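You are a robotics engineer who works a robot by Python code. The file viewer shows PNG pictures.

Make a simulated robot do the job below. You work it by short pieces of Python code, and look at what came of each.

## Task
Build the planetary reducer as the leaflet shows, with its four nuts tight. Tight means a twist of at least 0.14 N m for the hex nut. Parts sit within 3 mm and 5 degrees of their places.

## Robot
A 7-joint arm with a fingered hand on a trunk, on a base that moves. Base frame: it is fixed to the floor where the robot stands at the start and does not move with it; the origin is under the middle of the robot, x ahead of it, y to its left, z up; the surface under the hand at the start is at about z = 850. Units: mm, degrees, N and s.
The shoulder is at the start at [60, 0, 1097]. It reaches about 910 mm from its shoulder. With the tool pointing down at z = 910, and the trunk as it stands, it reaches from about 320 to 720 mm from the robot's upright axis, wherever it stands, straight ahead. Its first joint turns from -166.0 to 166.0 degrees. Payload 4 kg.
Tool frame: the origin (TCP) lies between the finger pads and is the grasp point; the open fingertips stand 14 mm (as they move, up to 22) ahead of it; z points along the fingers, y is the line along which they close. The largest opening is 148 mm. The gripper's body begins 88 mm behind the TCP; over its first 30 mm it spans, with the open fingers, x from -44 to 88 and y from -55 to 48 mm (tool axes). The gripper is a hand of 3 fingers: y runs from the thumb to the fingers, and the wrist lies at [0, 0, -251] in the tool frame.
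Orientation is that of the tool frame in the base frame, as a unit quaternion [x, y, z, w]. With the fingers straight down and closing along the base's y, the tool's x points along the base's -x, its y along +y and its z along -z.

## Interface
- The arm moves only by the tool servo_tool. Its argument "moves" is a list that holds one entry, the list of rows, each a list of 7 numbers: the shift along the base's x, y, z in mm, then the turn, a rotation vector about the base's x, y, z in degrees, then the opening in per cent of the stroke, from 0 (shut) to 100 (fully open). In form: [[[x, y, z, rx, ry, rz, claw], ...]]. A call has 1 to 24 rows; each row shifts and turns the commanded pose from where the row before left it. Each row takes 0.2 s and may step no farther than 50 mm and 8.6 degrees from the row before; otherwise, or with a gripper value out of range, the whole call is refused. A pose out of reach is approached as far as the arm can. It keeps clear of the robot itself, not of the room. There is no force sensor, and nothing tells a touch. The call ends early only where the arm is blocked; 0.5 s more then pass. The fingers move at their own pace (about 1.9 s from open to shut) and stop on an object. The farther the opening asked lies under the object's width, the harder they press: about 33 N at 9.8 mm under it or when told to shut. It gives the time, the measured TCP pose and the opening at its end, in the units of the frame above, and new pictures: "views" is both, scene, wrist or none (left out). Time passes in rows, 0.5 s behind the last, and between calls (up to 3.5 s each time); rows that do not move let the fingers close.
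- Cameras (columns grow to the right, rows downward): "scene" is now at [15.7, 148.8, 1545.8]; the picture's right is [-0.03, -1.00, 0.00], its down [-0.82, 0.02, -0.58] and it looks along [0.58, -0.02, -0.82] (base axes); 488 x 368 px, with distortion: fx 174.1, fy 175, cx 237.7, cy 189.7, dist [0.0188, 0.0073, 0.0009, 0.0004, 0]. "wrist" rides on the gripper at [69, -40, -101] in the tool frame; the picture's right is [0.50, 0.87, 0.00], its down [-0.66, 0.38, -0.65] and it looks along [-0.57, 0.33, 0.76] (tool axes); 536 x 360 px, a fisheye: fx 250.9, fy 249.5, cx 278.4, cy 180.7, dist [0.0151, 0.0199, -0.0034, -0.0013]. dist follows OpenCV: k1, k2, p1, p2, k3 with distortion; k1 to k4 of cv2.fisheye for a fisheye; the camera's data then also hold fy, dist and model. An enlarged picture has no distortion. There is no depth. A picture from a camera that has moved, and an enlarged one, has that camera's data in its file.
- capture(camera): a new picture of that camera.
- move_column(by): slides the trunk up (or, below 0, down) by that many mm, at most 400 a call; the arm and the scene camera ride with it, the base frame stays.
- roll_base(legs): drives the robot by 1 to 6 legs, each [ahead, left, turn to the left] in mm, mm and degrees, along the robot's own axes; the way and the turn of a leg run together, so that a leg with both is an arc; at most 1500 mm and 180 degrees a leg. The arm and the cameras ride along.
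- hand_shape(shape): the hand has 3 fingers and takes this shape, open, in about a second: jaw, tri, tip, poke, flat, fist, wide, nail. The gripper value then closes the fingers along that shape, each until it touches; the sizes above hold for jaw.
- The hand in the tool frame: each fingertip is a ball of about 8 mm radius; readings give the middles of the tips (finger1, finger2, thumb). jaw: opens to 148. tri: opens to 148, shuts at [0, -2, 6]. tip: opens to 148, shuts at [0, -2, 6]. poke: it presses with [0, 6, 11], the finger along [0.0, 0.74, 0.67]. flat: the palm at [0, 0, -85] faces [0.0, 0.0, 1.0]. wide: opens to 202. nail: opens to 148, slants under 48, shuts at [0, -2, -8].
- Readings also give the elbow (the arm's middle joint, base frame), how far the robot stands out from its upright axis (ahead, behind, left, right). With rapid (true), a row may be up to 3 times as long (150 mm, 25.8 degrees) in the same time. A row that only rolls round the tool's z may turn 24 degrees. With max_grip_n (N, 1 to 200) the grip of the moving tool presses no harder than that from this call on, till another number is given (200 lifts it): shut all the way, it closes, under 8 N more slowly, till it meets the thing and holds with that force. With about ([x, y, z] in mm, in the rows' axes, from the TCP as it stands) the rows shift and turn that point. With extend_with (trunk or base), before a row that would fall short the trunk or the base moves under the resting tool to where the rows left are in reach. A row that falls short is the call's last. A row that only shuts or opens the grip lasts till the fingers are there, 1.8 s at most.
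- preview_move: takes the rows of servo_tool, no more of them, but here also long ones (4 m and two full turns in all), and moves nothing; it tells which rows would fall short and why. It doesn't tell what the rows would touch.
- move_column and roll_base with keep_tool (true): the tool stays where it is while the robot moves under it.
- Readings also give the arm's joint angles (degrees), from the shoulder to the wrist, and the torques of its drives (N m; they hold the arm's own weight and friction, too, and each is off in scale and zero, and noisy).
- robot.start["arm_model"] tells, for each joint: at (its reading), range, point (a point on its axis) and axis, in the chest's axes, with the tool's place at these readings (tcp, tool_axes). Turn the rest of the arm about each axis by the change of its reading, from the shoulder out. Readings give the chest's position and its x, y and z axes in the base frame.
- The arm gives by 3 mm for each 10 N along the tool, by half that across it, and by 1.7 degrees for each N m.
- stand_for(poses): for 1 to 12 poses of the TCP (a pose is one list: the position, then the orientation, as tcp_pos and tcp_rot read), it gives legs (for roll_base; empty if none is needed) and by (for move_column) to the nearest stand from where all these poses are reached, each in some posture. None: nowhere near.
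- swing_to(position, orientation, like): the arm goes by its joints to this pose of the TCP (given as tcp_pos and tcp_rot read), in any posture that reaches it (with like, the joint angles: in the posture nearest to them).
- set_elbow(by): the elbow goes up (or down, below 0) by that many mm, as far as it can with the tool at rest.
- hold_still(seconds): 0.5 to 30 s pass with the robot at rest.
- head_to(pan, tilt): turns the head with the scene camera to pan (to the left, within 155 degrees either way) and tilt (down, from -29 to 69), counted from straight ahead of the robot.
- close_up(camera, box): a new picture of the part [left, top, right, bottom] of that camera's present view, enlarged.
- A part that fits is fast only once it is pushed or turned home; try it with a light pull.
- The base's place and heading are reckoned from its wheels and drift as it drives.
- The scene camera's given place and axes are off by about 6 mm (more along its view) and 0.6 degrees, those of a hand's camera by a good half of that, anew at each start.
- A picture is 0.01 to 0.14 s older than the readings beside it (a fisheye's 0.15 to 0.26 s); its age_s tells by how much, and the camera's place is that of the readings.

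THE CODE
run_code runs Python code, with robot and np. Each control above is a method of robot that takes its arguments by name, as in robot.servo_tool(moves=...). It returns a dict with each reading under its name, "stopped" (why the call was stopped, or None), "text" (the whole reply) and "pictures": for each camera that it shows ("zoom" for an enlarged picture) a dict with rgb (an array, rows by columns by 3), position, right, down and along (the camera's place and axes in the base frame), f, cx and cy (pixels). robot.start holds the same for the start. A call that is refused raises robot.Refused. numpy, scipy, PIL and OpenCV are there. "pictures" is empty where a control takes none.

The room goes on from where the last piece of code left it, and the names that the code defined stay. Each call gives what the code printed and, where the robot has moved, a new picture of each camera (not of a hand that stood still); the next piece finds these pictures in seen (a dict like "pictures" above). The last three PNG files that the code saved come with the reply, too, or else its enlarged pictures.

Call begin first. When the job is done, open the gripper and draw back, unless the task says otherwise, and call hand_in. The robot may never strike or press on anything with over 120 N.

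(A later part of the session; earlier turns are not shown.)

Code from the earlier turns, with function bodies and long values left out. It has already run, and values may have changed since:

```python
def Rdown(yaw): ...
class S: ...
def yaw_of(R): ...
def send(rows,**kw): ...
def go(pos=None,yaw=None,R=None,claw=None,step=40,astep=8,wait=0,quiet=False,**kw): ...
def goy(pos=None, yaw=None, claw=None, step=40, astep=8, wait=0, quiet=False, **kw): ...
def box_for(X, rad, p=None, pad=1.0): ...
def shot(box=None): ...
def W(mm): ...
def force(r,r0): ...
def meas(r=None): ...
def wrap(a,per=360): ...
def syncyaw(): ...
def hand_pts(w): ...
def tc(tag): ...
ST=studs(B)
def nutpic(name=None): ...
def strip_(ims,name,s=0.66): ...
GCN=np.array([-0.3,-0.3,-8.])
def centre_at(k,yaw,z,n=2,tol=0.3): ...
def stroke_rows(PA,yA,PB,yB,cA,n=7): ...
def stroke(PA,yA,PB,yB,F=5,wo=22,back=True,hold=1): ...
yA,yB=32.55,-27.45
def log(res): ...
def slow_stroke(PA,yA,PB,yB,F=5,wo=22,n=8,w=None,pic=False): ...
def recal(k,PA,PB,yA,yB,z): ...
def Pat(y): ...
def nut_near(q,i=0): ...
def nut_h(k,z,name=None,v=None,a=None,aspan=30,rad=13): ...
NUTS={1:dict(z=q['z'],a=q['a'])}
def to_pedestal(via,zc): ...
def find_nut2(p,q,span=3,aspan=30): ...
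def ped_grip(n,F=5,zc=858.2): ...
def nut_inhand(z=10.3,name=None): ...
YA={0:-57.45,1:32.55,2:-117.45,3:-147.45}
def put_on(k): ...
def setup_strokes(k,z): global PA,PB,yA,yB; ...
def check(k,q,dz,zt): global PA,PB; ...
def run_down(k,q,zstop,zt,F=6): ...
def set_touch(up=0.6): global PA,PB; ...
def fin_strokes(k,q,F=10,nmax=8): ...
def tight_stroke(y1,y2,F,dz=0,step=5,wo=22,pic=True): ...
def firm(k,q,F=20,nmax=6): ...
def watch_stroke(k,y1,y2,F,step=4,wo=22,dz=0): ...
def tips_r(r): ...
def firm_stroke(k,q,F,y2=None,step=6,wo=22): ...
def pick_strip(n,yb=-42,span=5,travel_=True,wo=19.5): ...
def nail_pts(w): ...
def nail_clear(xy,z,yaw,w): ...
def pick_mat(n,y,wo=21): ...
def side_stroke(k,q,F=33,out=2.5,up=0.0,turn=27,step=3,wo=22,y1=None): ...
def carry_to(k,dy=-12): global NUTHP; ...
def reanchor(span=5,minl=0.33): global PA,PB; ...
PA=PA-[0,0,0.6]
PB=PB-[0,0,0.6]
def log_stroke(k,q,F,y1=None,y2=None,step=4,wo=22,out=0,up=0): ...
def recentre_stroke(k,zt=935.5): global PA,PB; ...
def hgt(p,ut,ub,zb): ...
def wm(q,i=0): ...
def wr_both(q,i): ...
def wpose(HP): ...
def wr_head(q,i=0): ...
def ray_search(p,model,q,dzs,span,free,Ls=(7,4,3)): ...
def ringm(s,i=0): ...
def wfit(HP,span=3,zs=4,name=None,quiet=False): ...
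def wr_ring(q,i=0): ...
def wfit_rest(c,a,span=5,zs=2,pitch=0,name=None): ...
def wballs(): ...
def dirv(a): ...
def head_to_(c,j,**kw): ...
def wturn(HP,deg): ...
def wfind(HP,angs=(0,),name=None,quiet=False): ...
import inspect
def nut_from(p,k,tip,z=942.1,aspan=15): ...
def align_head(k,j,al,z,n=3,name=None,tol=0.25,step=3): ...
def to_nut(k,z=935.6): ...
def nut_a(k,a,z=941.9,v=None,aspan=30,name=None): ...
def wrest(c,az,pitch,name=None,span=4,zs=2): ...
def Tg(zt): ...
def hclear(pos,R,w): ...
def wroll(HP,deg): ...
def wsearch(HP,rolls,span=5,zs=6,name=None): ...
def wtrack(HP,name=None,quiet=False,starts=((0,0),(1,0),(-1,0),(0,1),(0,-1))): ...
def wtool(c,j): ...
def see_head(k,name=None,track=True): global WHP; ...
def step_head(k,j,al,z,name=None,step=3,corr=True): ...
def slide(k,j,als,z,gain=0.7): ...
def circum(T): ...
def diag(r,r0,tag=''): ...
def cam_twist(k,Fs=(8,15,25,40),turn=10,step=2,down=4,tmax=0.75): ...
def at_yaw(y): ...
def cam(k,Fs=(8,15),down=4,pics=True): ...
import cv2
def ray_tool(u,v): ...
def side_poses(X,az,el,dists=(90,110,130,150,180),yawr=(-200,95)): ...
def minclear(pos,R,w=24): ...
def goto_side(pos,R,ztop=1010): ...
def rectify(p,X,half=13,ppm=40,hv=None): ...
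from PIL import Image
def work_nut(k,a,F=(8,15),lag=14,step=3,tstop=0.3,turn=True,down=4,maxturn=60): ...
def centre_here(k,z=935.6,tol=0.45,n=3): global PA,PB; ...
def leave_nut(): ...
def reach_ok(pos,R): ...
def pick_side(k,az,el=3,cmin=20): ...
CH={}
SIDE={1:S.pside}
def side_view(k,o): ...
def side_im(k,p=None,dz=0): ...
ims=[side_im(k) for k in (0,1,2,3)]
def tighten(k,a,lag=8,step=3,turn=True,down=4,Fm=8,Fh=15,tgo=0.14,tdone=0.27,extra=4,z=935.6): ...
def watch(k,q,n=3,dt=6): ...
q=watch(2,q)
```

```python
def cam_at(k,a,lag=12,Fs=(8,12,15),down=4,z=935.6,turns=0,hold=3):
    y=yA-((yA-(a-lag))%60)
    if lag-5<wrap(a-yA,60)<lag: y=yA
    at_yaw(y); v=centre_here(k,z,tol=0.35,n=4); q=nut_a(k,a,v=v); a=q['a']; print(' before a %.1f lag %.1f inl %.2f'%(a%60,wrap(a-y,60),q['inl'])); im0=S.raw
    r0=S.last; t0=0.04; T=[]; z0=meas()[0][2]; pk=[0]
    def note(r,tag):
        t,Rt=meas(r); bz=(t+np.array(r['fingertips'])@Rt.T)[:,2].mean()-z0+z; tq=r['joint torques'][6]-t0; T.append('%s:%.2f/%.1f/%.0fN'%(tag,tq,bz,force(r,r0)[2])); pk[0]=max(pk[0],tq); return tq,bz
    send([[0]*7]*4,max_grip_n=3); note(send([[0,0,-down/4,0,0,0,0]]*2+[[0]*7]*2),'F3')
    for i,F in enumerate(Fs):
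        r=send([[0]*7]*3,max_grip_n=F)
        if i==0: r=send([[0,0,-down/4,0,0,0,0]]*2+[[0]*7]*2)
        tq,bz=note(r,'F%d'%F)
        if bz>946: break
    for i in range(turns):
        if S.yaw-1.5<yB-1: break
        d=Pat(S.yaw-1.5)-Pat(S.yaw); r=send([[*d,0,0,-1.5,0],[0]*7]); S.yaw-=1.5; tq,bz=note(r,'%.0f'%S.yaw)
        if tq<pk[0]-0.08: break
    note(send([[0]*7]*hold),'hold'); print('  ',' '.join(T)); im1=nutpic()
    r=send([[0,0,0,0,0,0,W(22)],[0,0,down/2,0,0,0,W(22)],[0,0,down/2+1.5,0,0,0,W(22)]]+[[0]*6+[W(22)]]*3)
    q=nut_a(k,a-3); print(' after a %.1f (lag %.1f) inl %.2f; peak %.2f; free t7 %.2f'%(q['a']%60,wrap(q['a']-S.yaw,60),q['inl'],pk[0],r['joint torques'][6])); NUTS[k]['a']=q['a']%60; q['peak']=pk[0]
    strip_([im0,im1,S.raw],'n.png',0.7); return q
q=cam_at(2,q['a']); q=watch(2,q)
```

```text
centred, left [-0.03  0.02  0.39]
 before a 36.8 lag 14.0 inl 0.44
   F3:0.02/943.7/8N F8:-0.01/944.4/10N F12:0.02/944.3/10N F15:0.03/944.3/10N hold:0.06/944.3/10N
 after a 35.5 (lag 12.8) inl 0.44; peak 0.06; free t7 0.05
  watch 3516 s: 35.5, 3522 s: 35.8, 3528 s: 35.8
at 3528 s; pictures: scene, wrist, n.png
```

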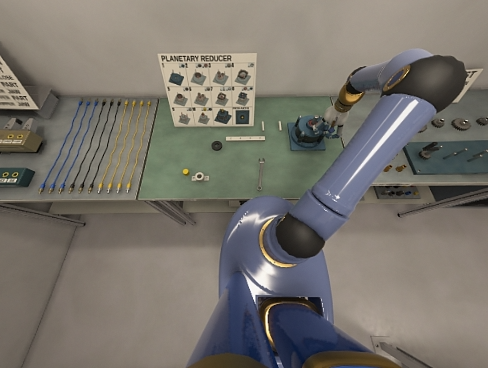

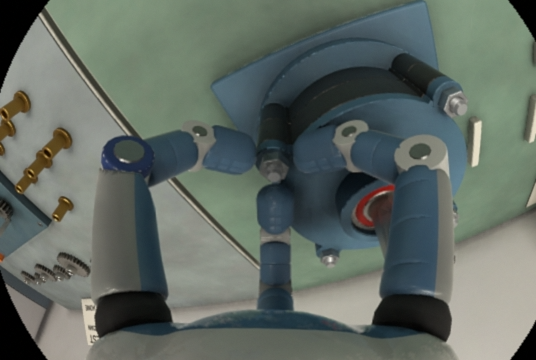

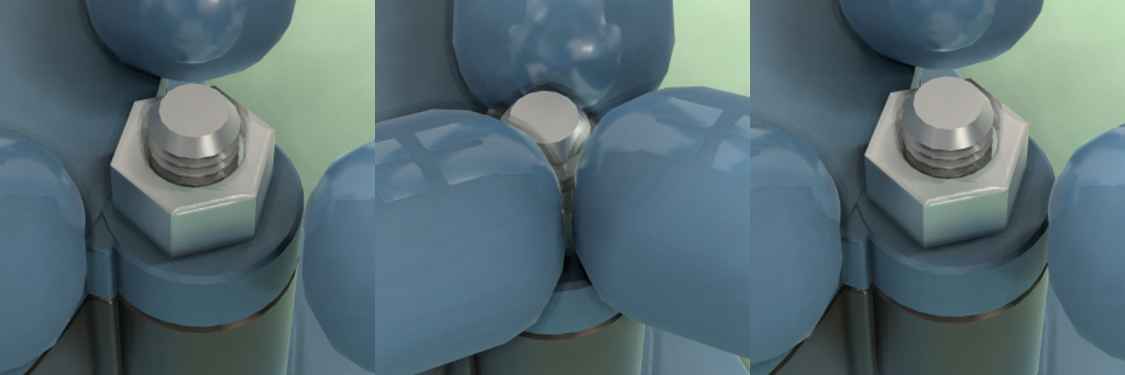

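```python
def twist(k,a,lag=0,Fs=(8,15),down=6,z=935.6,turn=24,step=2,drop=0.09,y=None,tmax=0.45):
    if y is None:
        y=yA-((yA-(a-lag))%60)
        if lag-8<wrap(a-yA,60)<lag: y=yA
    at_yaw(y); v=centre_here(k,z,tol=0.35,n=4); q=nut_a(k,a,v=v); a=q['a']; print(' before a %.1f lag %.1f inl %.2f'%(a%60,wrap(a-y,60),q['inl'])); im0=S.raw
    r0=S.last; t0=0.04; T=[]; z0=meas()[0][2]; pk=[-1,1]; sg=np.sign(turn) if turn else 1
    def note(r,tag):
        t,Rt=meas(r); tp=np.array(r['fingertips']); bz=(t+tp@Rt.T)[:,2].mean()-z0+z; tq=r['joint torques'][6]-t0
        T.append('%s:%.2f/z%.1f/r%.1f/%.0fN'%(tag,tq,bz-900,circum(tp)[1],force(r,r0)[2])); pk[0]=max(pk[0],tq); pk[1]=min(pk[1],tq); return tq,bz
    send([[0]*7]*4,max_grip_n=3); note(send([[0,0,-down/4,0,0,0,0]]*2+[[0]*7]*2),'F3')
    for i,F in enumerate(Fs):
        r=send([[0]*7]*3,max_grip_n=F)
        if i==0: r=send([[0,0,-down/4,0,0,0,0]]*2+[[0]*7]*2)
        tq,bz=note(r,'F%d'%F)
    if not Fs: down=down/2
    for i in range(int(round(abs(turn)/step))):
        st=sg*step
        if not (yB-0.5<=S.yaw-st<=yA+0.5): break
        d=Pat(S.yaw-st)-Pat(S.yaw); r=send([[*d,0,0,-st,0],[0]*7]); S.yaw-=st; tq,bz=note(r,'%.0f'%S.yaw); assert not r['stopped']
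        if sg>0 and ((pk[0]>0.16 and tq<pk[0]-drop) or tq>tmax): break
    print('  ',' '.join(T)); im1=nutpic()
    r=send([[0,0,0,0,0,0,W(22)],[0,0,down/2,0,0,0,W(22)],[0,0,down/2+1.5,0,0,0,W(22)]]+[[0]*6+[W(22)]]*3)
    q=nut_a(k,a); print(' after a %.1f (lag %.1f) inl %.2f; peak %.2f %.2f; free t7 %.2f'%(q['a']%60,wrap(q['a']-S.yaw,60),q['inl'],pk[0],pk[1],r['joint torques'][6])); NUTS[k]['a']=q['a']%60; q['peak']=pk[0]
    strip_([im0,im1,S.raw],'n.png',0.7); return q
q=twist(2,q['a'],lag=0); q=watch(2,q)
```

```text
Traceback (most recent call last):
  File "code290", line 25, in <module>
    q=twist(2,q['a'],lag=0); q=watch(2,q)
  File "code290", line 5, in twist
    at_yaw(y); v=centre_here(k,z,tol=0.35,n=4); q=nut_a(k,a,v=v); a=q['a']; print(' before a %.1f lag %.1f inl %.2f'%(a%60,wrap(a-y,60),q['inl'])); im0=S.raw
                 ~~~~~~~~~~~^^^^^^^^^^^^^^^^^^
  File "code282", line 5, in centre_here
    assert v['q_'][0]>0.3 and np.linalg.norm(e)<4.5,(e,v['q_'])
           ^^^^^^^^^^^^^^^^^^^^^^^^^^^^^^^^^^^^^^^^
AssertionError: (array([-4.69, -0.73, -3.55]), (0.2925170068027211, 0.35000638517034877))
at 3533 s; pictures: scene, wrist, 4414_zoom.png, 4416_zoom.png
```

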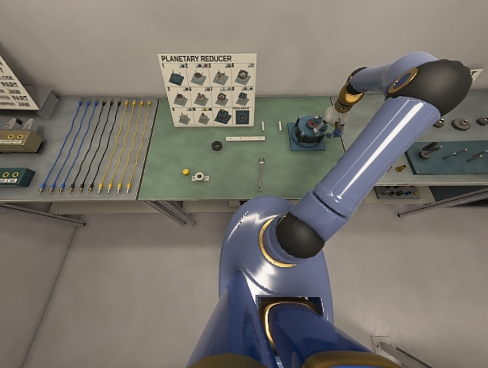

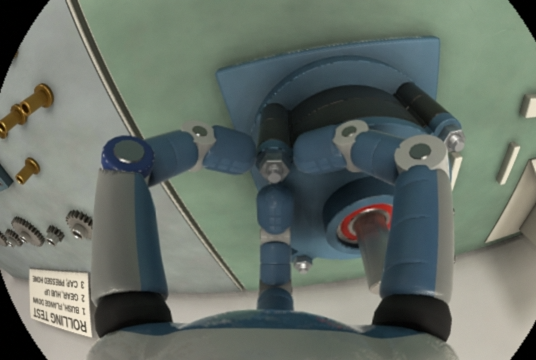

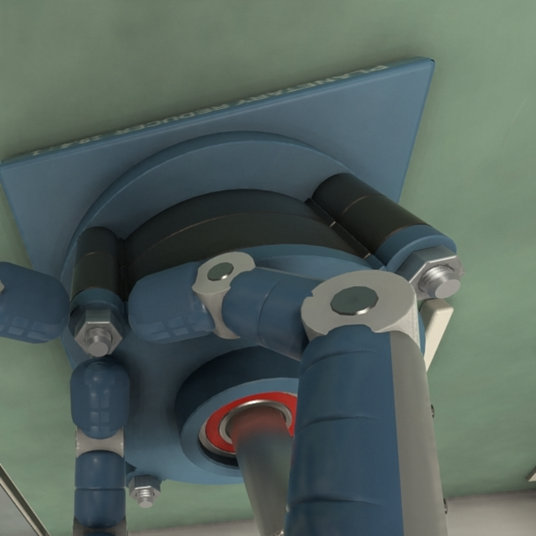

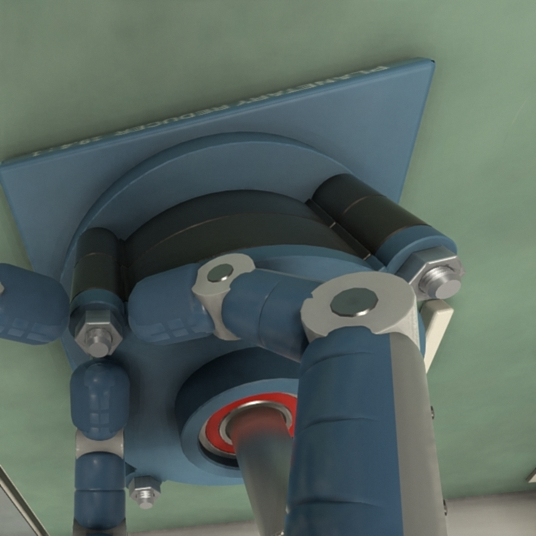

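```python
def resync():
    global PA,PB
    d=meas()[0]-S.pos
    if np.linalg.norm(d)>1.6: S.pos=S.pos+d; PA=PA+d; PB=PB+d; print('  resync',np.round(d,1))
_ch=centre_here
def centre_here(k,z=935.6,tol=0.45,n=3):
    resync(); return _ch(k,z,tol,n)
q=twist(2,q['a'],lag=0); q=watch(2,q)
```

```text
resync [-1.1  0.7 -4. ]
  centred, left [-0.24  0.01  0.18]
 before a 37.5 lag 1.7 inl 0.48
   F3:0.05/z42.8/r11.8/7N F8:-0.04/z43.5/r11.1/13N F15:0.01/z47.1/r10.6/18N -26:0.07/z47.7/r11.4/21N -28:0.11/z47.8/r11.4/20N -30:0.10/z47.9/r11.4/21N -32:0.11/z48.0/r11.4/21N -34:0.03/z47.2/r11.4/21N -36:0.09/z46.9/r11.4/20N -38:0.05/z46.9/r11.4/21N -40:0.10/z46.9/r11.4/21N -42:0.08/z46.7/r11.3/21N -44:0.08/z46.7/r11.3/21N -46:0.04/z46.7/r11.3/21N -48:0.09/z46.7/r11.3/21N
 after a 35.2 (lag 23.3) inl 0.50; peak 0.11 -0.04; free t7 0.03
  watch 3559 s: 34.9, 3565 s: 34.8, 3571 s: 35.0
at 3571 s; pictures: scene, wrist, n.png
```

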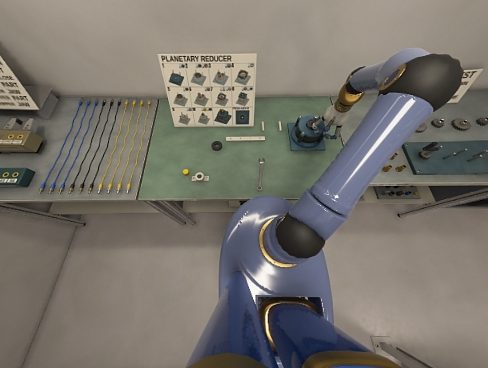

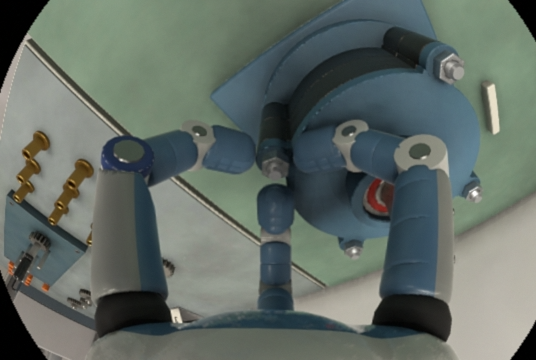

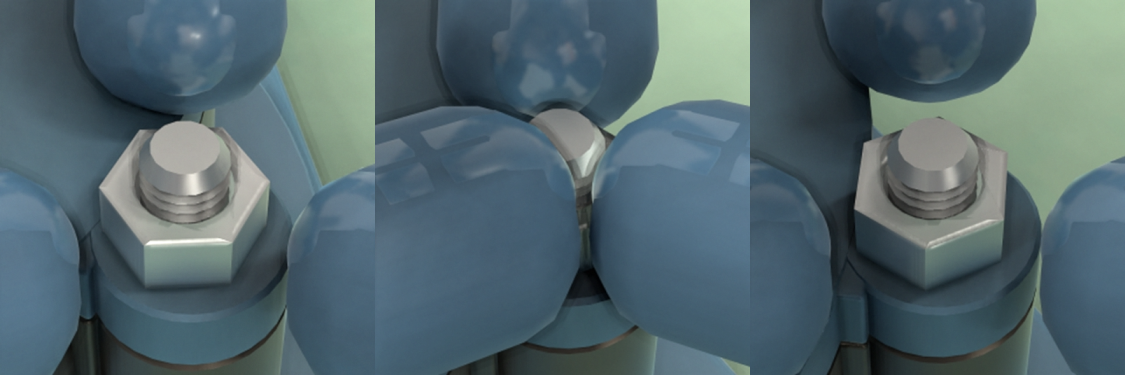

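```python
import time
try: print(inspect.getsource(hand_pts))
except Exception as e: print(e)
for k in (2,):
    for dy in range(-90,91,10):
        y=YA[k]-30+dy; R=Rdown(y); pos=np.r_[ST[k],950.]
        print(dy,round(y),[{a:hclear(pos,R,w)[a] for a in ('boss','shaft')} for w in (10,20)])
```

```text
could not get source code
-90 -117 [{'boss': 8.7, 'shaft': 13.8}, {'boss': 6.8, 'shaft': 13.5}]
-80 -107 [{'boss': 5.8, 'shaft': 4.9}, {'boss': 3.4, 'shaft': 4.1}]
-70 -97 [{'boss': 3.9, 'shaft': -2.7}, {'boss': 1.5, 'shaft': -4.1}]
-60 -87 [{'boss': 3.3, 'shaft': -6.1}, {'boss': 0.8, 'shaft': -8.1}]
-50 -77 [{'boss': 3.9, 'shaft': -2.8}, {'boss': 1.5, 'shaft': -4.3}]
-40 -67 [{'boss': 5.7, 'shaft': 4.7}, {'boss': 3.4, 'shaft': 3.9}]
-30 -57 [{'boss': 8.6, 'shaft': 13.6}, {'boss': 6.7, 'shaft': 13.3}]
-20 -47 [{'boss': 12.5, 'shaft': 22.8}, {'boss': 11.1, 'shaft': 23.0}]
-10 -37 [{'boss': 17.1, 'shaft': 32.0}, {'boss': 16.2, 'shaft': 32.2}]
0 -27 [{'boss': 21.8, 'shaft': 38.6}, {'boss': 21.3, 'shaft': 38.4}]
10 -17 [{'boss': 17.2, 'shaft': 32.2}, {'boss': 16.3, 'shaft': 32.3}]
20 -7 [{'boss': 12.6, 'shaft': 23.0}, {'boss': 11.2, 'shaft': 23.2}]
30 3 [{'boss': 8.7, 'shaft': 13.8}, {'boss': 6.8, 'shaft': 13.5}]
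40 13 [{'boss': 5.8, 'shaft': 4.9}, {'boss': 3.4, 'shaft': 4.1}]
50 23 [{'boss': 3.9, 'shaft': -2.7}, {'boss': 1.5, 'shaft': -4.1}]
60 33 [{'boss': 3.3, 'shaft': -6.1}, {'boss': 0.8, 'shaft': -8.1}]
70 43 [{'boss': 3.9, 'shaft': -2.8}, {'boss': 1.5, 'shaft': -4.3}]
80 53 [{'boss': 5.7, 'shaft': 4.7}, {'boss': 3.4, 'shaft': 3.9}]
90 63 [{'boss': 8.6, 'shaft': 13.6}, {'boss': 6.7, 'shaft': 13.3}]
at 3571 s; pictures: none, as the robot has not moved
```

```python
leave_nut(); goy(np.r_[S.pos[:2]+[-40,-40],1035],quiet=True)
S.last=robot.hand_shape(shape='tri'); S.claw=100; goy(claw=W(22),wait=7,quiet=True); print(S.last['fingertips'])
GCN_nail=GCN.copy(); c_,rho_=circum(np.array(S.last['fingertips'])); print(c_,rho_); GCN=np.array([-0.3,-0.1,6.])
def to_nut_tri(k,z=950.5,y=None):
    global PA,PB,yA,yB
    yA=YA[k]; yB=yA-60; y=yA-30 if y is None else y
    goy(np.r_[S.pos[:2],max(S.pos[2],1025)],quiet=True); g=Rdown(y)@GCN
    goy(np.r_[ST[k]-g[:2],1025],yaw=y,claw=W(22),quiet=True,wait=2)
    goy(np.r_[S.pos[:2],970],step=15,wait=3,quiet=True); PA=S.pos.copy(); PB=S.pos.copy(); centre_here(k,970,n=2)
    goy(S.pos+[0,0,z+1.5-970],step=5,wait=2,quiet=True); PA=S.pos-[0,0,1.5]; PB=PA.copy()
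    at_yaw(yB); centre_here(k,z); B_=S.pos.copy(); b0=meas()[0]-S.pos
    at_yaw(yA); centre_here(k,z); PA=S.pos.copy(); PB=B_+b0-(meas()[0]-S.pos) if np.linalg.norm(b0-(meas()[0]-S.pos))>2.5 else B_
    print(PA,PB)
k=2; to_nut_tri(2); q=nut_a(2,35); print(q['a']%60,q['inl'],S.last['fingertips']); strip_([S.im,S.raw],'n.png',0.8)
```

```text
[[16.4, 8.8, 6.2], [-16.2, 8.6, 6.5], [-0.8, -19.4, 6.0]]
[ 0.16 -0.64] 18.78591688653721
  centred, left [ 0.05 -0.06 -0.07]
  centred, left [-0.31  0.3  -0.09]
  centred, left [-0.1   0.26 -0.38]
[ 635.43 -124.92  950.64] [ 635.43 -124.92  950.64]
37.50462117697826 0.5875 [[16.4, 8.8, 6.2], [-16.2, 8.6, 6.5], [-0.8, -19.4, 6.0]]
at 3601 s; pictures: scene, wrist, n.png
```

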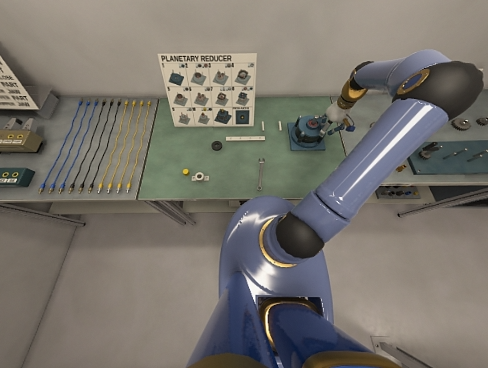

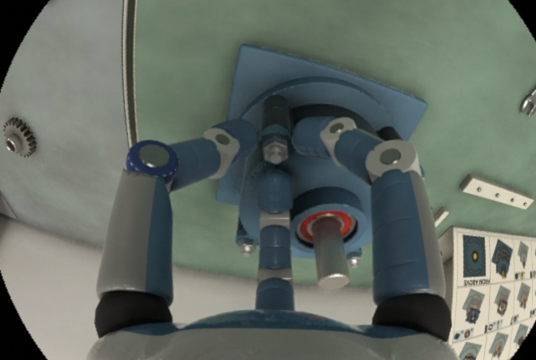

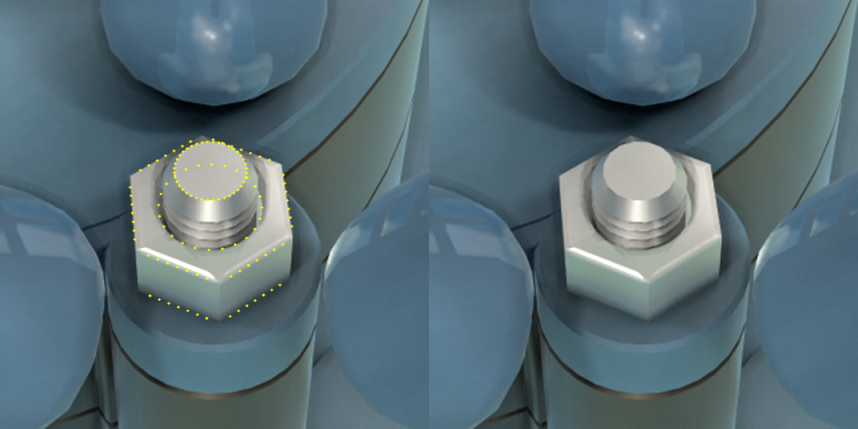

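```python
def nutpic(name=None):
    p=shot(box_for(np.r_[S.pos[:2],941.5]+[0,0,0],14)); S.pg=p
    return np.clip(np.asarray(p['rgb'])*1.3,0,255).astype(np.uint8)[::-1,::-1]
q=twist(2,q['a'],lag=0,z=950.2,down=4,Fs=(8,12),turn=20)
```

```text
centred, left [-0.37 -0.17 -0.38]
 before a 36.8 lag -0.7 inl 0.51
   F3:0.01/z46.2/r8.3/7N F8:0.00/z45.8/r7.5/12N F12:0.04/z45.7/r7.5/12N -24:0.10/z45.7/r7.5/12N -26:0.11/z45.8/r7.5/12N -28:0.08/z46.0/r7.9/11N -30:0.16/z45.7/r8.2/12N -32:0.15/z45.7/r8.2/11N -34:0.18/z45.7/r8.2/11N -36:0.16/z45.7/r8.2/11N -38:0.18/z45.7/r8.2/11N -40:0.15/z45.8/r8.2/12N -42:0.18/z45.9/r8.2/11N
 after a 35.3 (lag 17.8) inl 0.60; peak 0.18 0.00; free t7 0.02
at 3631 s; pictures: scene, wrist, n.png
```

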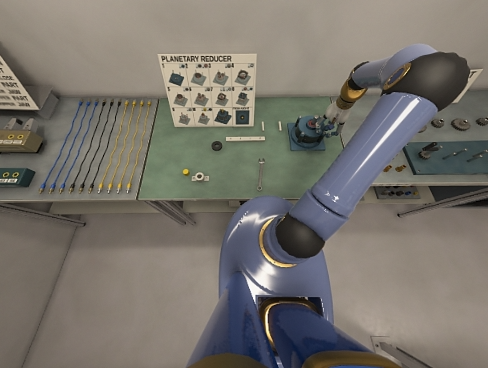

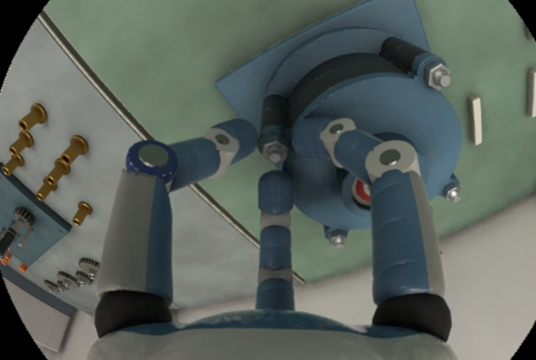

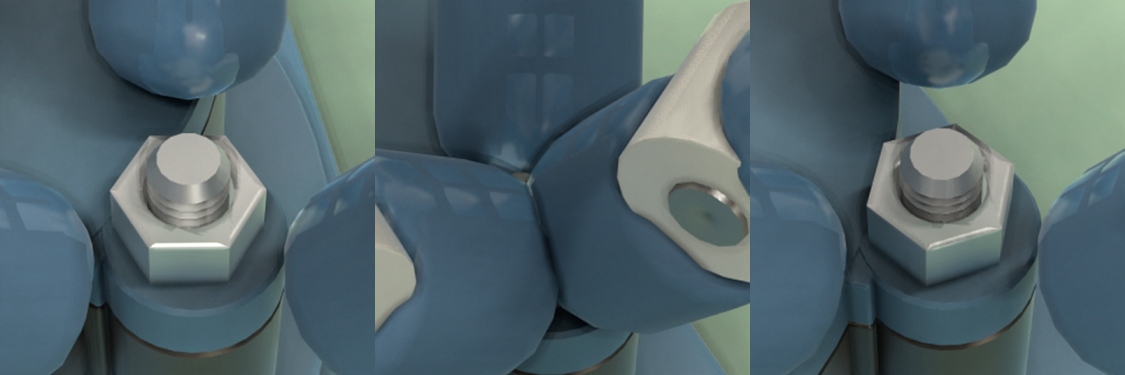

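```python
def press_twist(k,a,lag=-4,w=None,F=12,down=10,z=951.5,turn=20,step=2,y=None,tmax=0.5,centre=True):
    if y is None:
        y=yA-((yA-(a-lag))%60)
        if lag-8<wrap(a-yA,60)<lag: y=yA
    at_yaw(y)
    v=centre_here(k,z,tol=0.4,n=3) if centre else None
    q=nut_a(k,a,v=v); a=q['a']; print(' before a %.1f lag %.1f inl %.2f'%(a%60,wrap(a-y,60),q['inl'])); im0=S.raw
    r0=S.last; t0=0.04; T=[]; z0=meas()[0][2]; pk=[-1,1]; sg=np.sign(turn) if turn else 1; cl=0 if w is None else W(w); TQ=[]
    def note(r,tag):
        t,Rt=meas(r); tp=np.array(r['fingertips']); bz=(t+tp@Rt.T)[:,2].mean()-z0+z; tq=r['joint torques'][6]-t0
        T.append('%s:%.2f/z%.1f/r%.1f/%.0fN'%(tag,tq,bz-900,circum(tp)[1],force(r,r0)[2])); pk[0]=max(pk[0],tq); pk[1]=min(pk[1],tq); TQ.append(tq); return tq,bz
    note(send([[0]*6+[cl]]*4,max_grip_n=F),'shut')
    n=int(np.ceil(down/2.5))
    for i in range(n):
        r=send([[0,0,-down/n,0,0,0,cl],[0]*6+[cl]]); assert not r['stopped']
    note(r,'down')
    for i in range(int(round(abs(turn)/step))):
        st=sg*step
        if not (yB-2.5<=S.yaw-st<=yA+2.5): break
        d=Pat(S.yaw-st)-Pat(S.yaw); r=send([[*d,0,0,-st,cl],[0]*6+[cl]]); S.yaw-=st; tq,bz=note(r,'%.0f'%S.yaw); assert not r['stopped']
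        if abs(tq)>tmax: break
    print('  ',' '.join(T)); im1=nutpic()
    r=send([[0,0,down/3,0,0,0,W(22)]]*2+[[0,0,down/3+1.0,0,0,0,W(22)]]+[[0]*6+[W(22)]]*3)
    q=nut_a(k,a); print(' after a %.1f (lag %.1f) inl %.2f; peak %.2f %.2f; free t7 %.2f'%(q['a']%60,wrap(q['a']-S.yaw,60),q['inl'],pk[0],pk[1],r['joint torques'][6])); NUTS[k]['a']=q['a']%60; q['peak']=pk[0]; q['TQ']=TQ
    strip_([im0,im1,S.raw],'n.png',0.7); return q
q=press_twist(2,q['a'],down=9,turn=24)
```

```text
centred, left [-0.18 -0.06  0.82]
 before a 37.8 lag -1.4 inl 0.44
   shut:-0.06/z47.4/r7.4/2N down:-0.05/z46.6/r7.5/22N -23:0.03/z46.6/r7.5/23N -25:0.10/z46.8/r7.7/20N -27:0.14/z46.7/r7.7/19N -29:0.13/z46.7/r7.7/22N -31:0.10/z45.6/r7.5/22N -33:0.20/z45.3/r7.9/22N -35:0.19/z45.3/r7.9/21N -37:0.21/z45.6/r8.2/21N -39:0.18/z46.9/r8.2/21N -41:0.22/z46.7/r8.1/21N -43:0.14/z47.5/r7.5/21N -45:0.13/z47.5/r7.5/22N
 after a 34.8 (lag 19.5) inl 0.61; peak 0.22 -0.06; free t7 0.00
at 3659 s; pictures: scene, wrist, n.png
```

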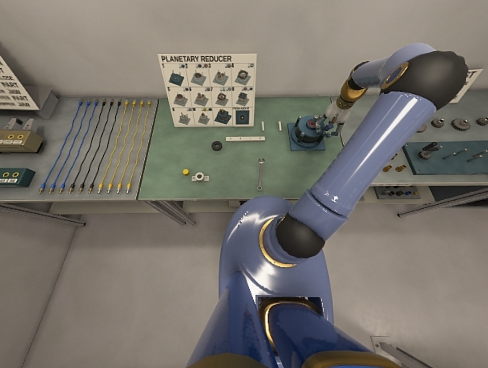

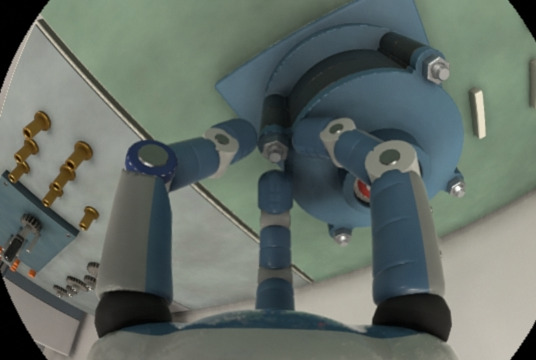

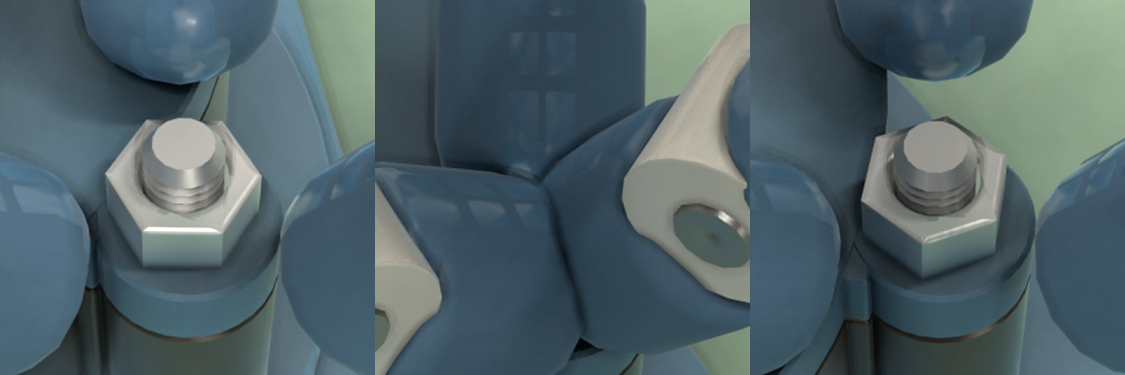

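```python
q=press_twist(2,q['a'],lag=2,F=3,down=2,turn=-16,z=950.2)
```

```text
centred, left [-0.23 -0.23 -0.38]
 before a 37.0 lag 4.2 inl 0.52
STOPPED stopped in row 3: the arm was blocked; the commanded pose is now the measured one
clock: 3670.2
tcp_pos: [634.7, -122.4, 951.8]
tcp_rot: [0.241, 0.97, 0.001, 0.006]
gripper_width: 0.1
shape: tri
fingertips: [[7.5, 3.9, 5.7], [-7.7, 4.5, 7.5], [-0.4, -6.1, 6.1]]
joint angles: [41.7, 45.9, 22.1, 84.3, -19.6, 53.0, -58.3]
joint torques: [0.27, -16.39, 2.08, -4.95, 0.24, 0.27, 0.0]
elbow: [353.9, -128.1, 1367.8]
joints allow a turn about the tool's z of: [280.0, -130.0]
trunk travel left (down, up): [-592.0, -2.0]
robot x, y, heading: [44.4, -54.5, 17.8]
stands out: [591.0, 341.0, 329.0, 309.0]
chest position: [45.3, -51.0, 1156.3]
chest axes: [[0.9523, 0.305, 0.0], [-0.305, 0.9523, 0.0], [0.0, 0.0, 1.0]]
head pan, tilt: [0.0, 68.7]
stopped in row 3: the arm was blocked; the commanded pose is now the measured one
   shut:-0.04/z44.7/r8.0/-4N down:-0.02/z44.7/r8.0/-5N -25:0.02/z44.8/r8.0/-3N -23:-0.02/z44.9/r8.0/-3N -21:-0.05/z45.0/r7.5/-3N -19:-0.04/z45.0/r7.5/-3N -17:-0.09/z45.0/r8.1/-4N -15:-0.07/z45.0/r8.1/-4N -13:-0.07/z45.0/r8.1/-4N -11:-0.07/z45.1/r8.1/-3N
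 after a 37.2 (lag -11.6) inl 0.59; peak 0.02 -0.09; free t7 0.04
at 3677 s; pictures: scene, wrist, n.png
```

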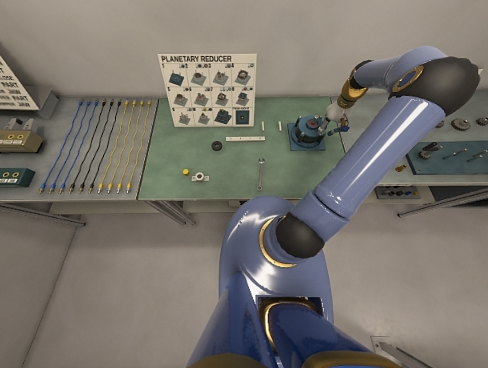

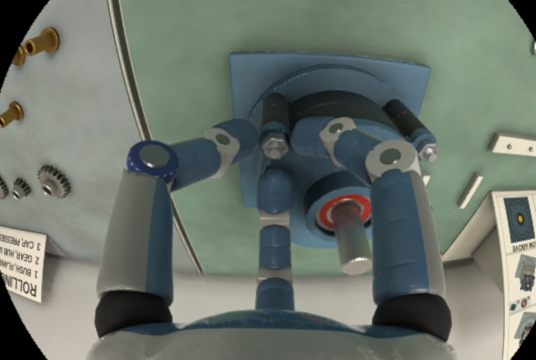

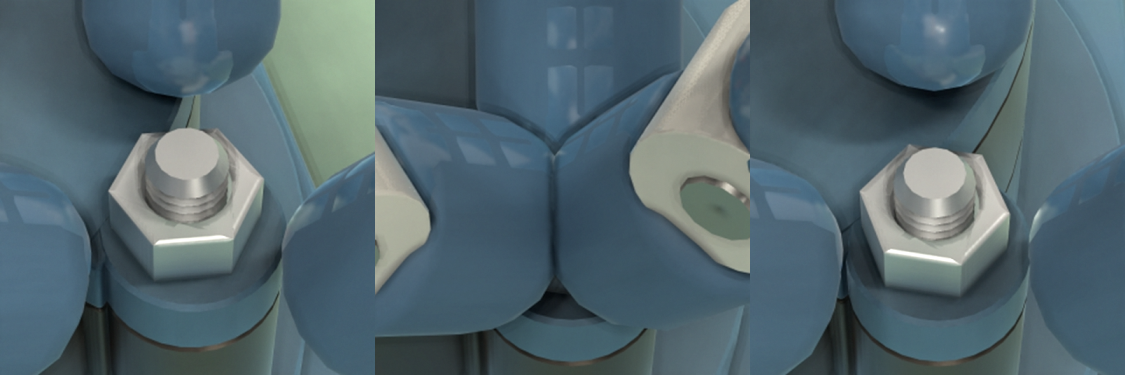

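```python
q=press_twist(2,q['a'],lag=-4,w=8,F=30,down=11,turn=26,z=952.5)
```

```text
resync [ 0.3 -0.2  4.3]
  centred, left [0.2  0.43 0.27]
 before a 37.7 lag -3.5 inl 0.36
   shut:-0.03/z48.8/r10.1/1N down:0.00/z49.3/r9.5/25N -21:-0.03/z49.5/r9.5/24N -23:0.05/z49.6/r9.0/24N -25:0.10/z49.7/r9.4/24N -27:0.09/z49.7/r9.4/25N -29:0.10/z49.7/r9.4/25N -31:0.05/z50.2/r9.2/24N -33:0.15/z50.0/r9.2/24N -35:0.04/z50.0/r9.2/24N -37:0.10/z50.0/r9.4/24N -39:0.13/z49.9/r9.4/24N -41:0.12/z50.1/r9.6/24N -43:0.09/z48.9/r9.4/24N -45:0.09/z48.2/r8.9/24N
 after a 36.7 (lag 21.5) inl 0.59; peak 0.15 -0.03; free t7 0.04
at 3696 s; pictures: scene, wrist, n.png
```

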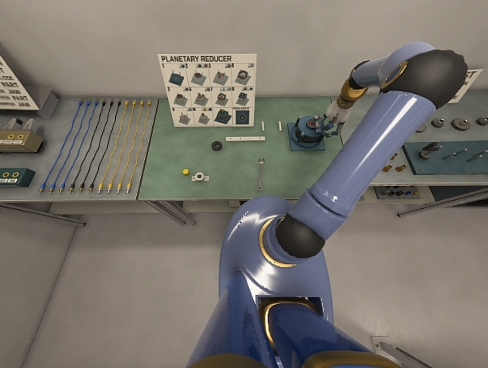

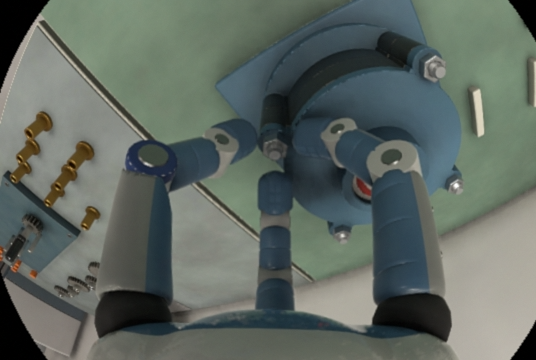

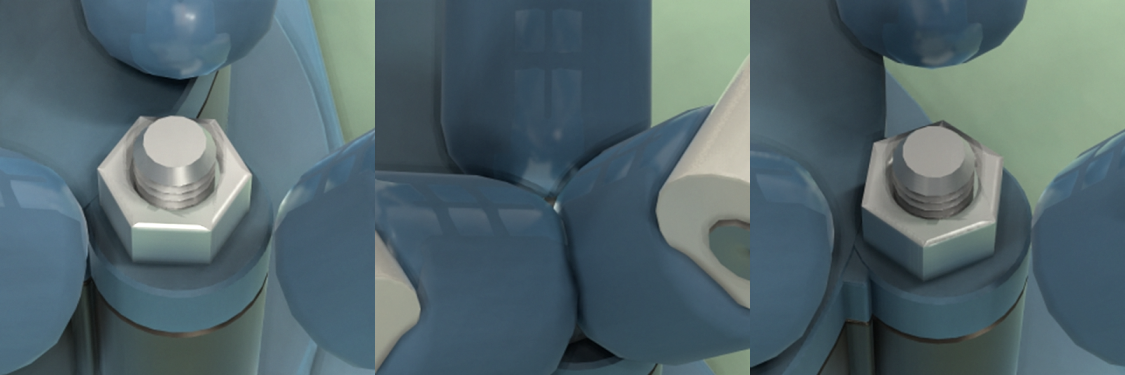

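```python
resync(); goy(S.pos+[0,0,12],step=4,quiet=True,claw=W(22)); goy(np.r_[S.pos[:2],1035],quiet=True); goy(np.r_[S.pos[:2]+[-40,-40],1035],quiet=True)
S.last=robot.hand_shape(shape='nail'); S.claw=100; goy(claw=W(22),wait=7,quiet=True); GCN=GCN_nail.copy(); resync()
k=2; q=to_nut(2); q=nut_a(2,q['a']); print(q['a']%60,q['inl'])
q=cam_at(2,q['a'],lag=-13,Fs=(5,),down=4)
```

```text
resync [ 0.5 -0.5 -1.8]
  yaw 2.5 cmd [ 636.2  -124.78  953.23] left [ 0.37 -0.16  0.13] inl 0.54
  yaw 2.6 cmd [ 636.25 -125.62  933.98] left [-0.3   0.45 -0.13] inl 0.50
  yaw -57.5 cmd [ 635.21 -125.22  933.22] left [ 1.22 -0.5  -0.07] inl 0.55
  yaw 2.5 cmd [ 635.65 -125.7   933.6 ] left [0.15 0.78 0.17] inl 0.50
  nut top 942.60 (942.15) a 36.9 inl 0.39 tip off 0.09 0.09
36.713866635768255 0.575
  resync [-0.2  1.1  2.4]
  centred, left [ 0.28  1.01 -0.84]
 before a 35.5 lag -14.2 inl 0.57
   F3:-0.10/942.3/5N F5:-0.08/942.5/9N hold:-0.06/942.4/10N
 after a 40.4 (lag -9.3) inl 0.43; peak 0.00; free t7 0.04
at 3739 s; pictures: scene, wrist, n.png
```

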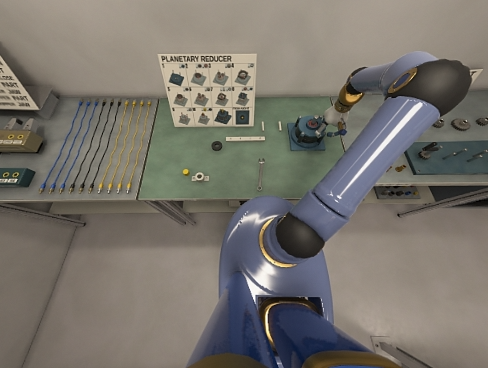

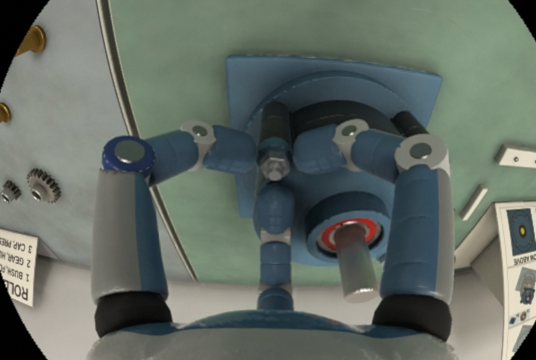

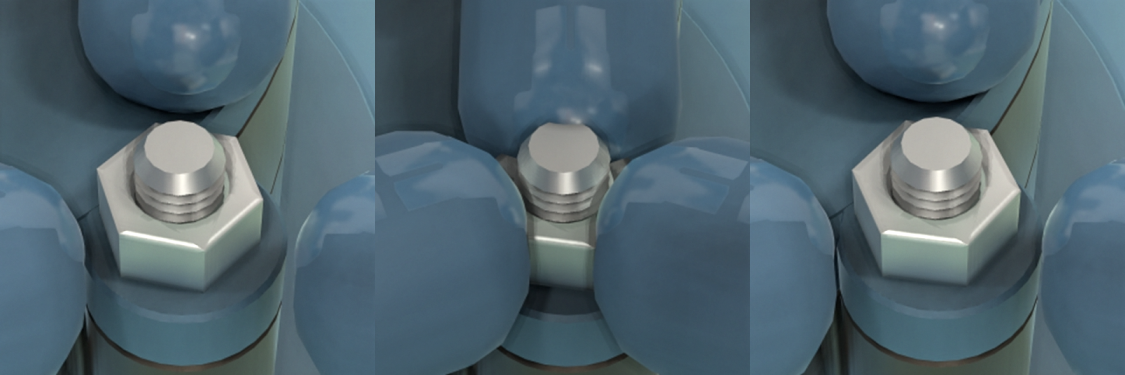

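```python
def probe(k,a,seq,lag=0,z=934.6,y=None,name='n.png',cols=6):
    # seq: list of ('F',n) ('d',mm) ('t',deg)
    if y is None:
        y=yA-((yA-(a-lag))%60)
        if lag-8<wrap(a-yA,60)<lag: y=yA
    at_yaw(y); v=centre_here(k,935.6,tol=0.4,n=4); q=nut_a(k,a,v=v); a=q['a']; print(' before a %.1f lag %.1f inl %.2f'%(a%60,wrap(a-y,60),q['inl']))
    z0=meas()[0][2]; zc=v['tool'][0][2]; r0=send([[0,0,z-zc,0,0,0,W(22)]]+[[0]*6+[W(22)]]*2); dn=zc-z; T=[]; ims=[]; pk=[0,0]
    for op,x in seq:
        if op=='F': r=send([[0]*7]*4,max_grip_n=x); tag='F%g'%x
        elif op=='d': r=send([[0,0,-x,0,0,0,0]]+[[0]*7]*2); dn+=x; tag='d%g'%x
        elif op=='h': r=send([[0]*7]*x); tag='hold'
        else:
            if not (yB-2.5<=S.yaw-x<=yA+2.5): continue
            d=Pat(S.yaw-x)-Pat(S.yaw); r=send([[*d,0,0,-x,0],[0]*7]); S.yaw-=x; tag='%.0f'%S.yaw
        t,Rt=meas(r); tp=np.array(r['fingertips']); bz=(t+tp@Rt.T)[:,2].mean()-z0+zc; tq=r['joint torques'][6]-0.04; pk=[max(pk[0],tq),min(pk[1],tq)]
        T.append('%s:%.2f/z%.1f/r%.1f/%.0fN'%(tag,tq,bz-900,circum(tp)[1],force(r,r0)[2]))
        im=nutpic()[::2,::2].copy(); cv2.putText(im,'%s %.2f'%(tag,tq),(4,18),0,0.6,(255,255,0),2); ims.append(im)
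        if r['stopped']: break
    print('  ',' '.join(T))
    r=send([[0,0,0,0,0,0,W(22)],[0,0,dn/2,0,0,0,W(22)],[0,0,dn/2+1.5,0,0,0,W(22)]]+[[0]*6+[W(22)]]*3); resync()
    q=nut_a(k,a); print(' after a %.1f (lag %.1f) inl %.2f; peak %.2f %.2f; free t7 %.2f'%(q['a']%60,wrap(q['a']-S.yaw,60),q['inl'],pk[0],pk[1],r['joint torques'][6])); NUTS[k]['a']=q['a']%60; q['peak']=pk[0]
    ims.append(S.raw[::2,::2]); ims+= [ims[0]*0]*((-len(ims))%cols)
    Image.fromarray(np.vstack([np.hstack(ims[i:i+cols]) for i in range(0,len(ims),cols)])).save(name); return q
q=probe(2,q['a'],[('F',3),('d',1.5),('F',6)]+[('t',2)]*5+[('F',9)]+[('t',2)]*4+[('F',12)]+[('t',2)]*3,lag=-2)
```

```text
centred, left [-0.11  0.02  0.18]
 before a 42.7 lag 0.3 inl 0.49
   F3:-0.03/z43.9/r11.7/4N d1.5:0.05/z44.1/r11.6/6N F6:0.00/z43.2/r11.2/5N -20:0.08/z43.2/r11.4/5N -22:0.13/z43.3/r11.4/7N -24:0.15/z44.8/r11.2/5N -26:0.13/z44.7/r11.2/8N -28:0.22/z44.9/r11.2/8N F9:0.06/z44.6/r12.1/10N -30:0.05/z44.6/r12.1/11N -32:0.12/z44.5/r12.2/10N -34:0.11/z44.8/r11.8/9N -36:0.13/z44.6/r12.0/9N F12:0.10/z44.5/r12.0/9N -38:0.11/z44.6/r12.0/9N -40:0.12/z44.7/r12.0/13N -42:0.20/z44.8/r12.0/9N
 after a 35.1 (lag 16.7) inl 0.49; peak 0.22 -0.03; free t7 0.04
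at 3768 s; pictures: scene, wrist, n.png
```

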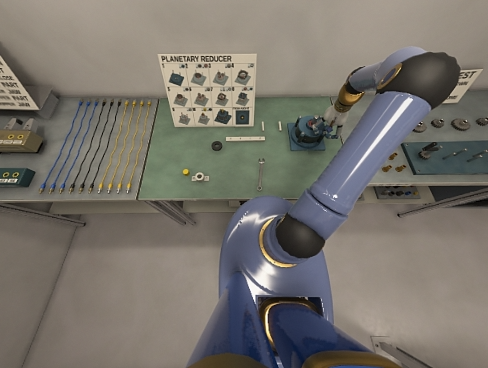

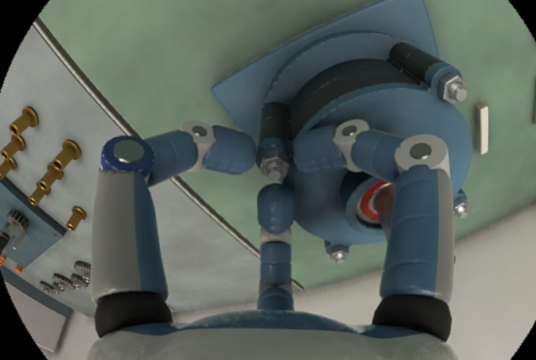

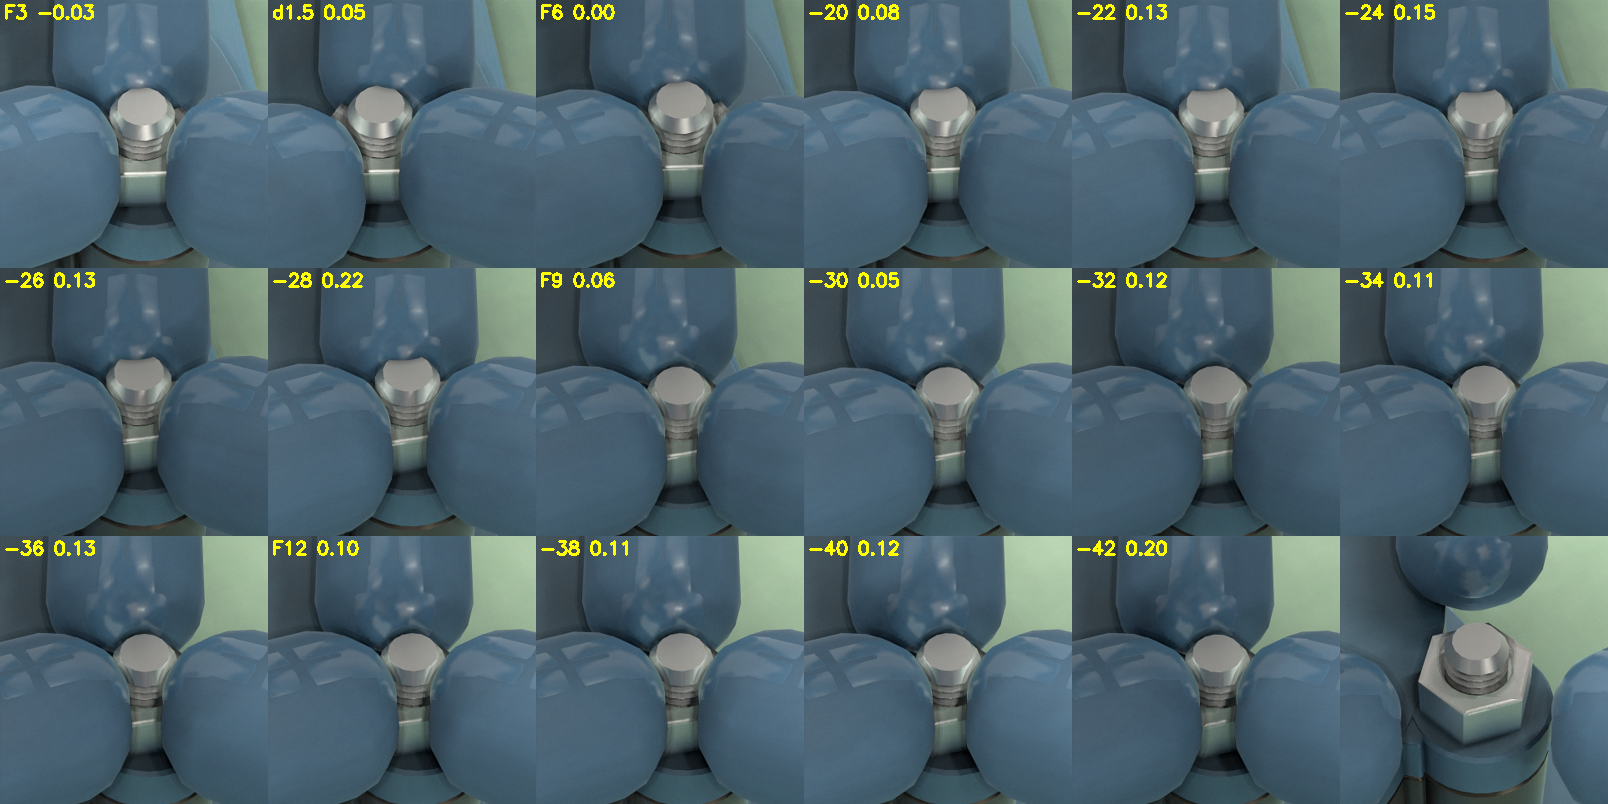

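```python
leave_nut(); k=1; q=to_nut(1); q=nut_a(1,q['a']); print(q['a']%60,q['inl'])
q=tighten(1,q['a'],lag=6,tgo=0.5)
```

```text
yaw 32.5 cmd [606.66 -33.55 954.37] left [-0.3   0.36 -0.25] inl 0.57
  yaw 32.5 cmd [606.49 -33.39 935.01] left [ 0.08 -0.01 -0.86] inl 0.39
  yaw -27.5 cmd [606.58 -32.94 934.77] left [ 0.24  0.29 -0.11] inl 0.48
  yaw 32.5 cmd [606.35 -32.5  934.38] left [-0.01 -0.1  -0.1 ] inl 0.40
  nut top 942.31 (942.02) a 58.5 inl 0.86 tip off 0.20 0.03
58.20036449073735 0.4625
  resync [ 0.6 -1.2  1.6]
  centred, left [ 0.04 -0.33  0.1 ]
 before a 57.8 lag 5.6 inl 0.51
   F3:0.03/943.0 F8:0.11/944.2 -11:0.15/943.8 -14:0.14/943.9 -17:0.14/944.2 -20:0.16/944.3 -23:0.12/944.2 -26:0.09/944.9
 after a 56.9 (lag 22.7) inl 0.46; hand turned 18; peak 0.16; free t7 0.02
at 3815 s; pictures: scene, wrist, n.png
```

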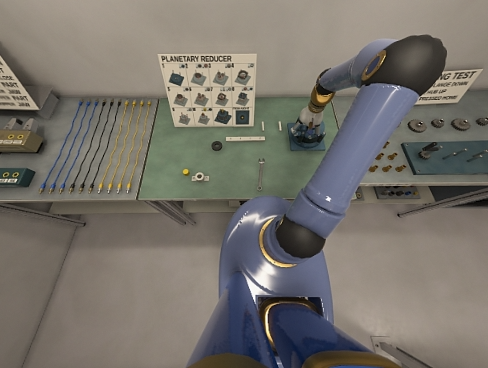

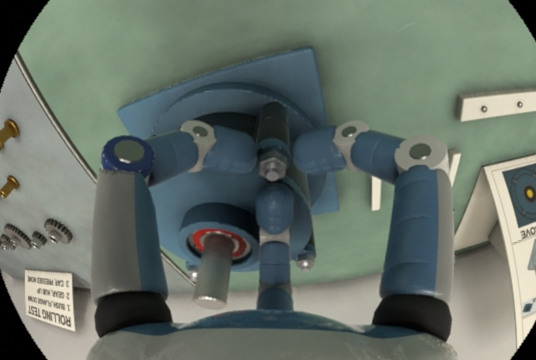

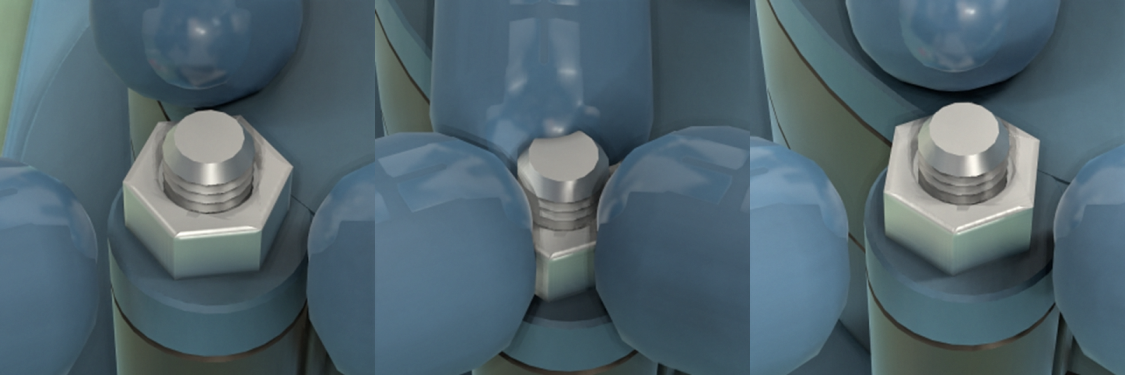

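```python
q=probe(1,q['a'],[('F',3),('d',1),('d',1),('F',8),('d',1),('d',1),('F',12),('F',15),('t',1.5),('t',1.5),('h',3)],lag=13,z=935.4)
```

```text
centred, left [-0.06 -0.18  0.45]
 before a 56.5 lag 12.6 inl 0.49
   F3:-0.01/z43.6/r12.7/0N d1:0.01/z43.6/r12.7/1N d1:0.01/z44.0/r12.1/3N F8:0.03/z43.4/r11.3/3N d1:0.03/z43.4/r11.3/4N d1:0.02/z44.0/r11.1/6N F12:-0.01/z44.1/r11.1/7N F15:0.02/z47.6/r11.3/16N -18:0.00/z47.6/r11.3/16N -19:0.04/z47.6/r11.3/17N hold:0.01/z47.6/r11.3/16N
  resync [-1.   1.9 -1.6]
 after a 41.1 (lag 0.2) inl 0.55; peak 0.04 -0.01; free t7 0.04
at 3831 s; pictures: scene, wrist, n.png
```

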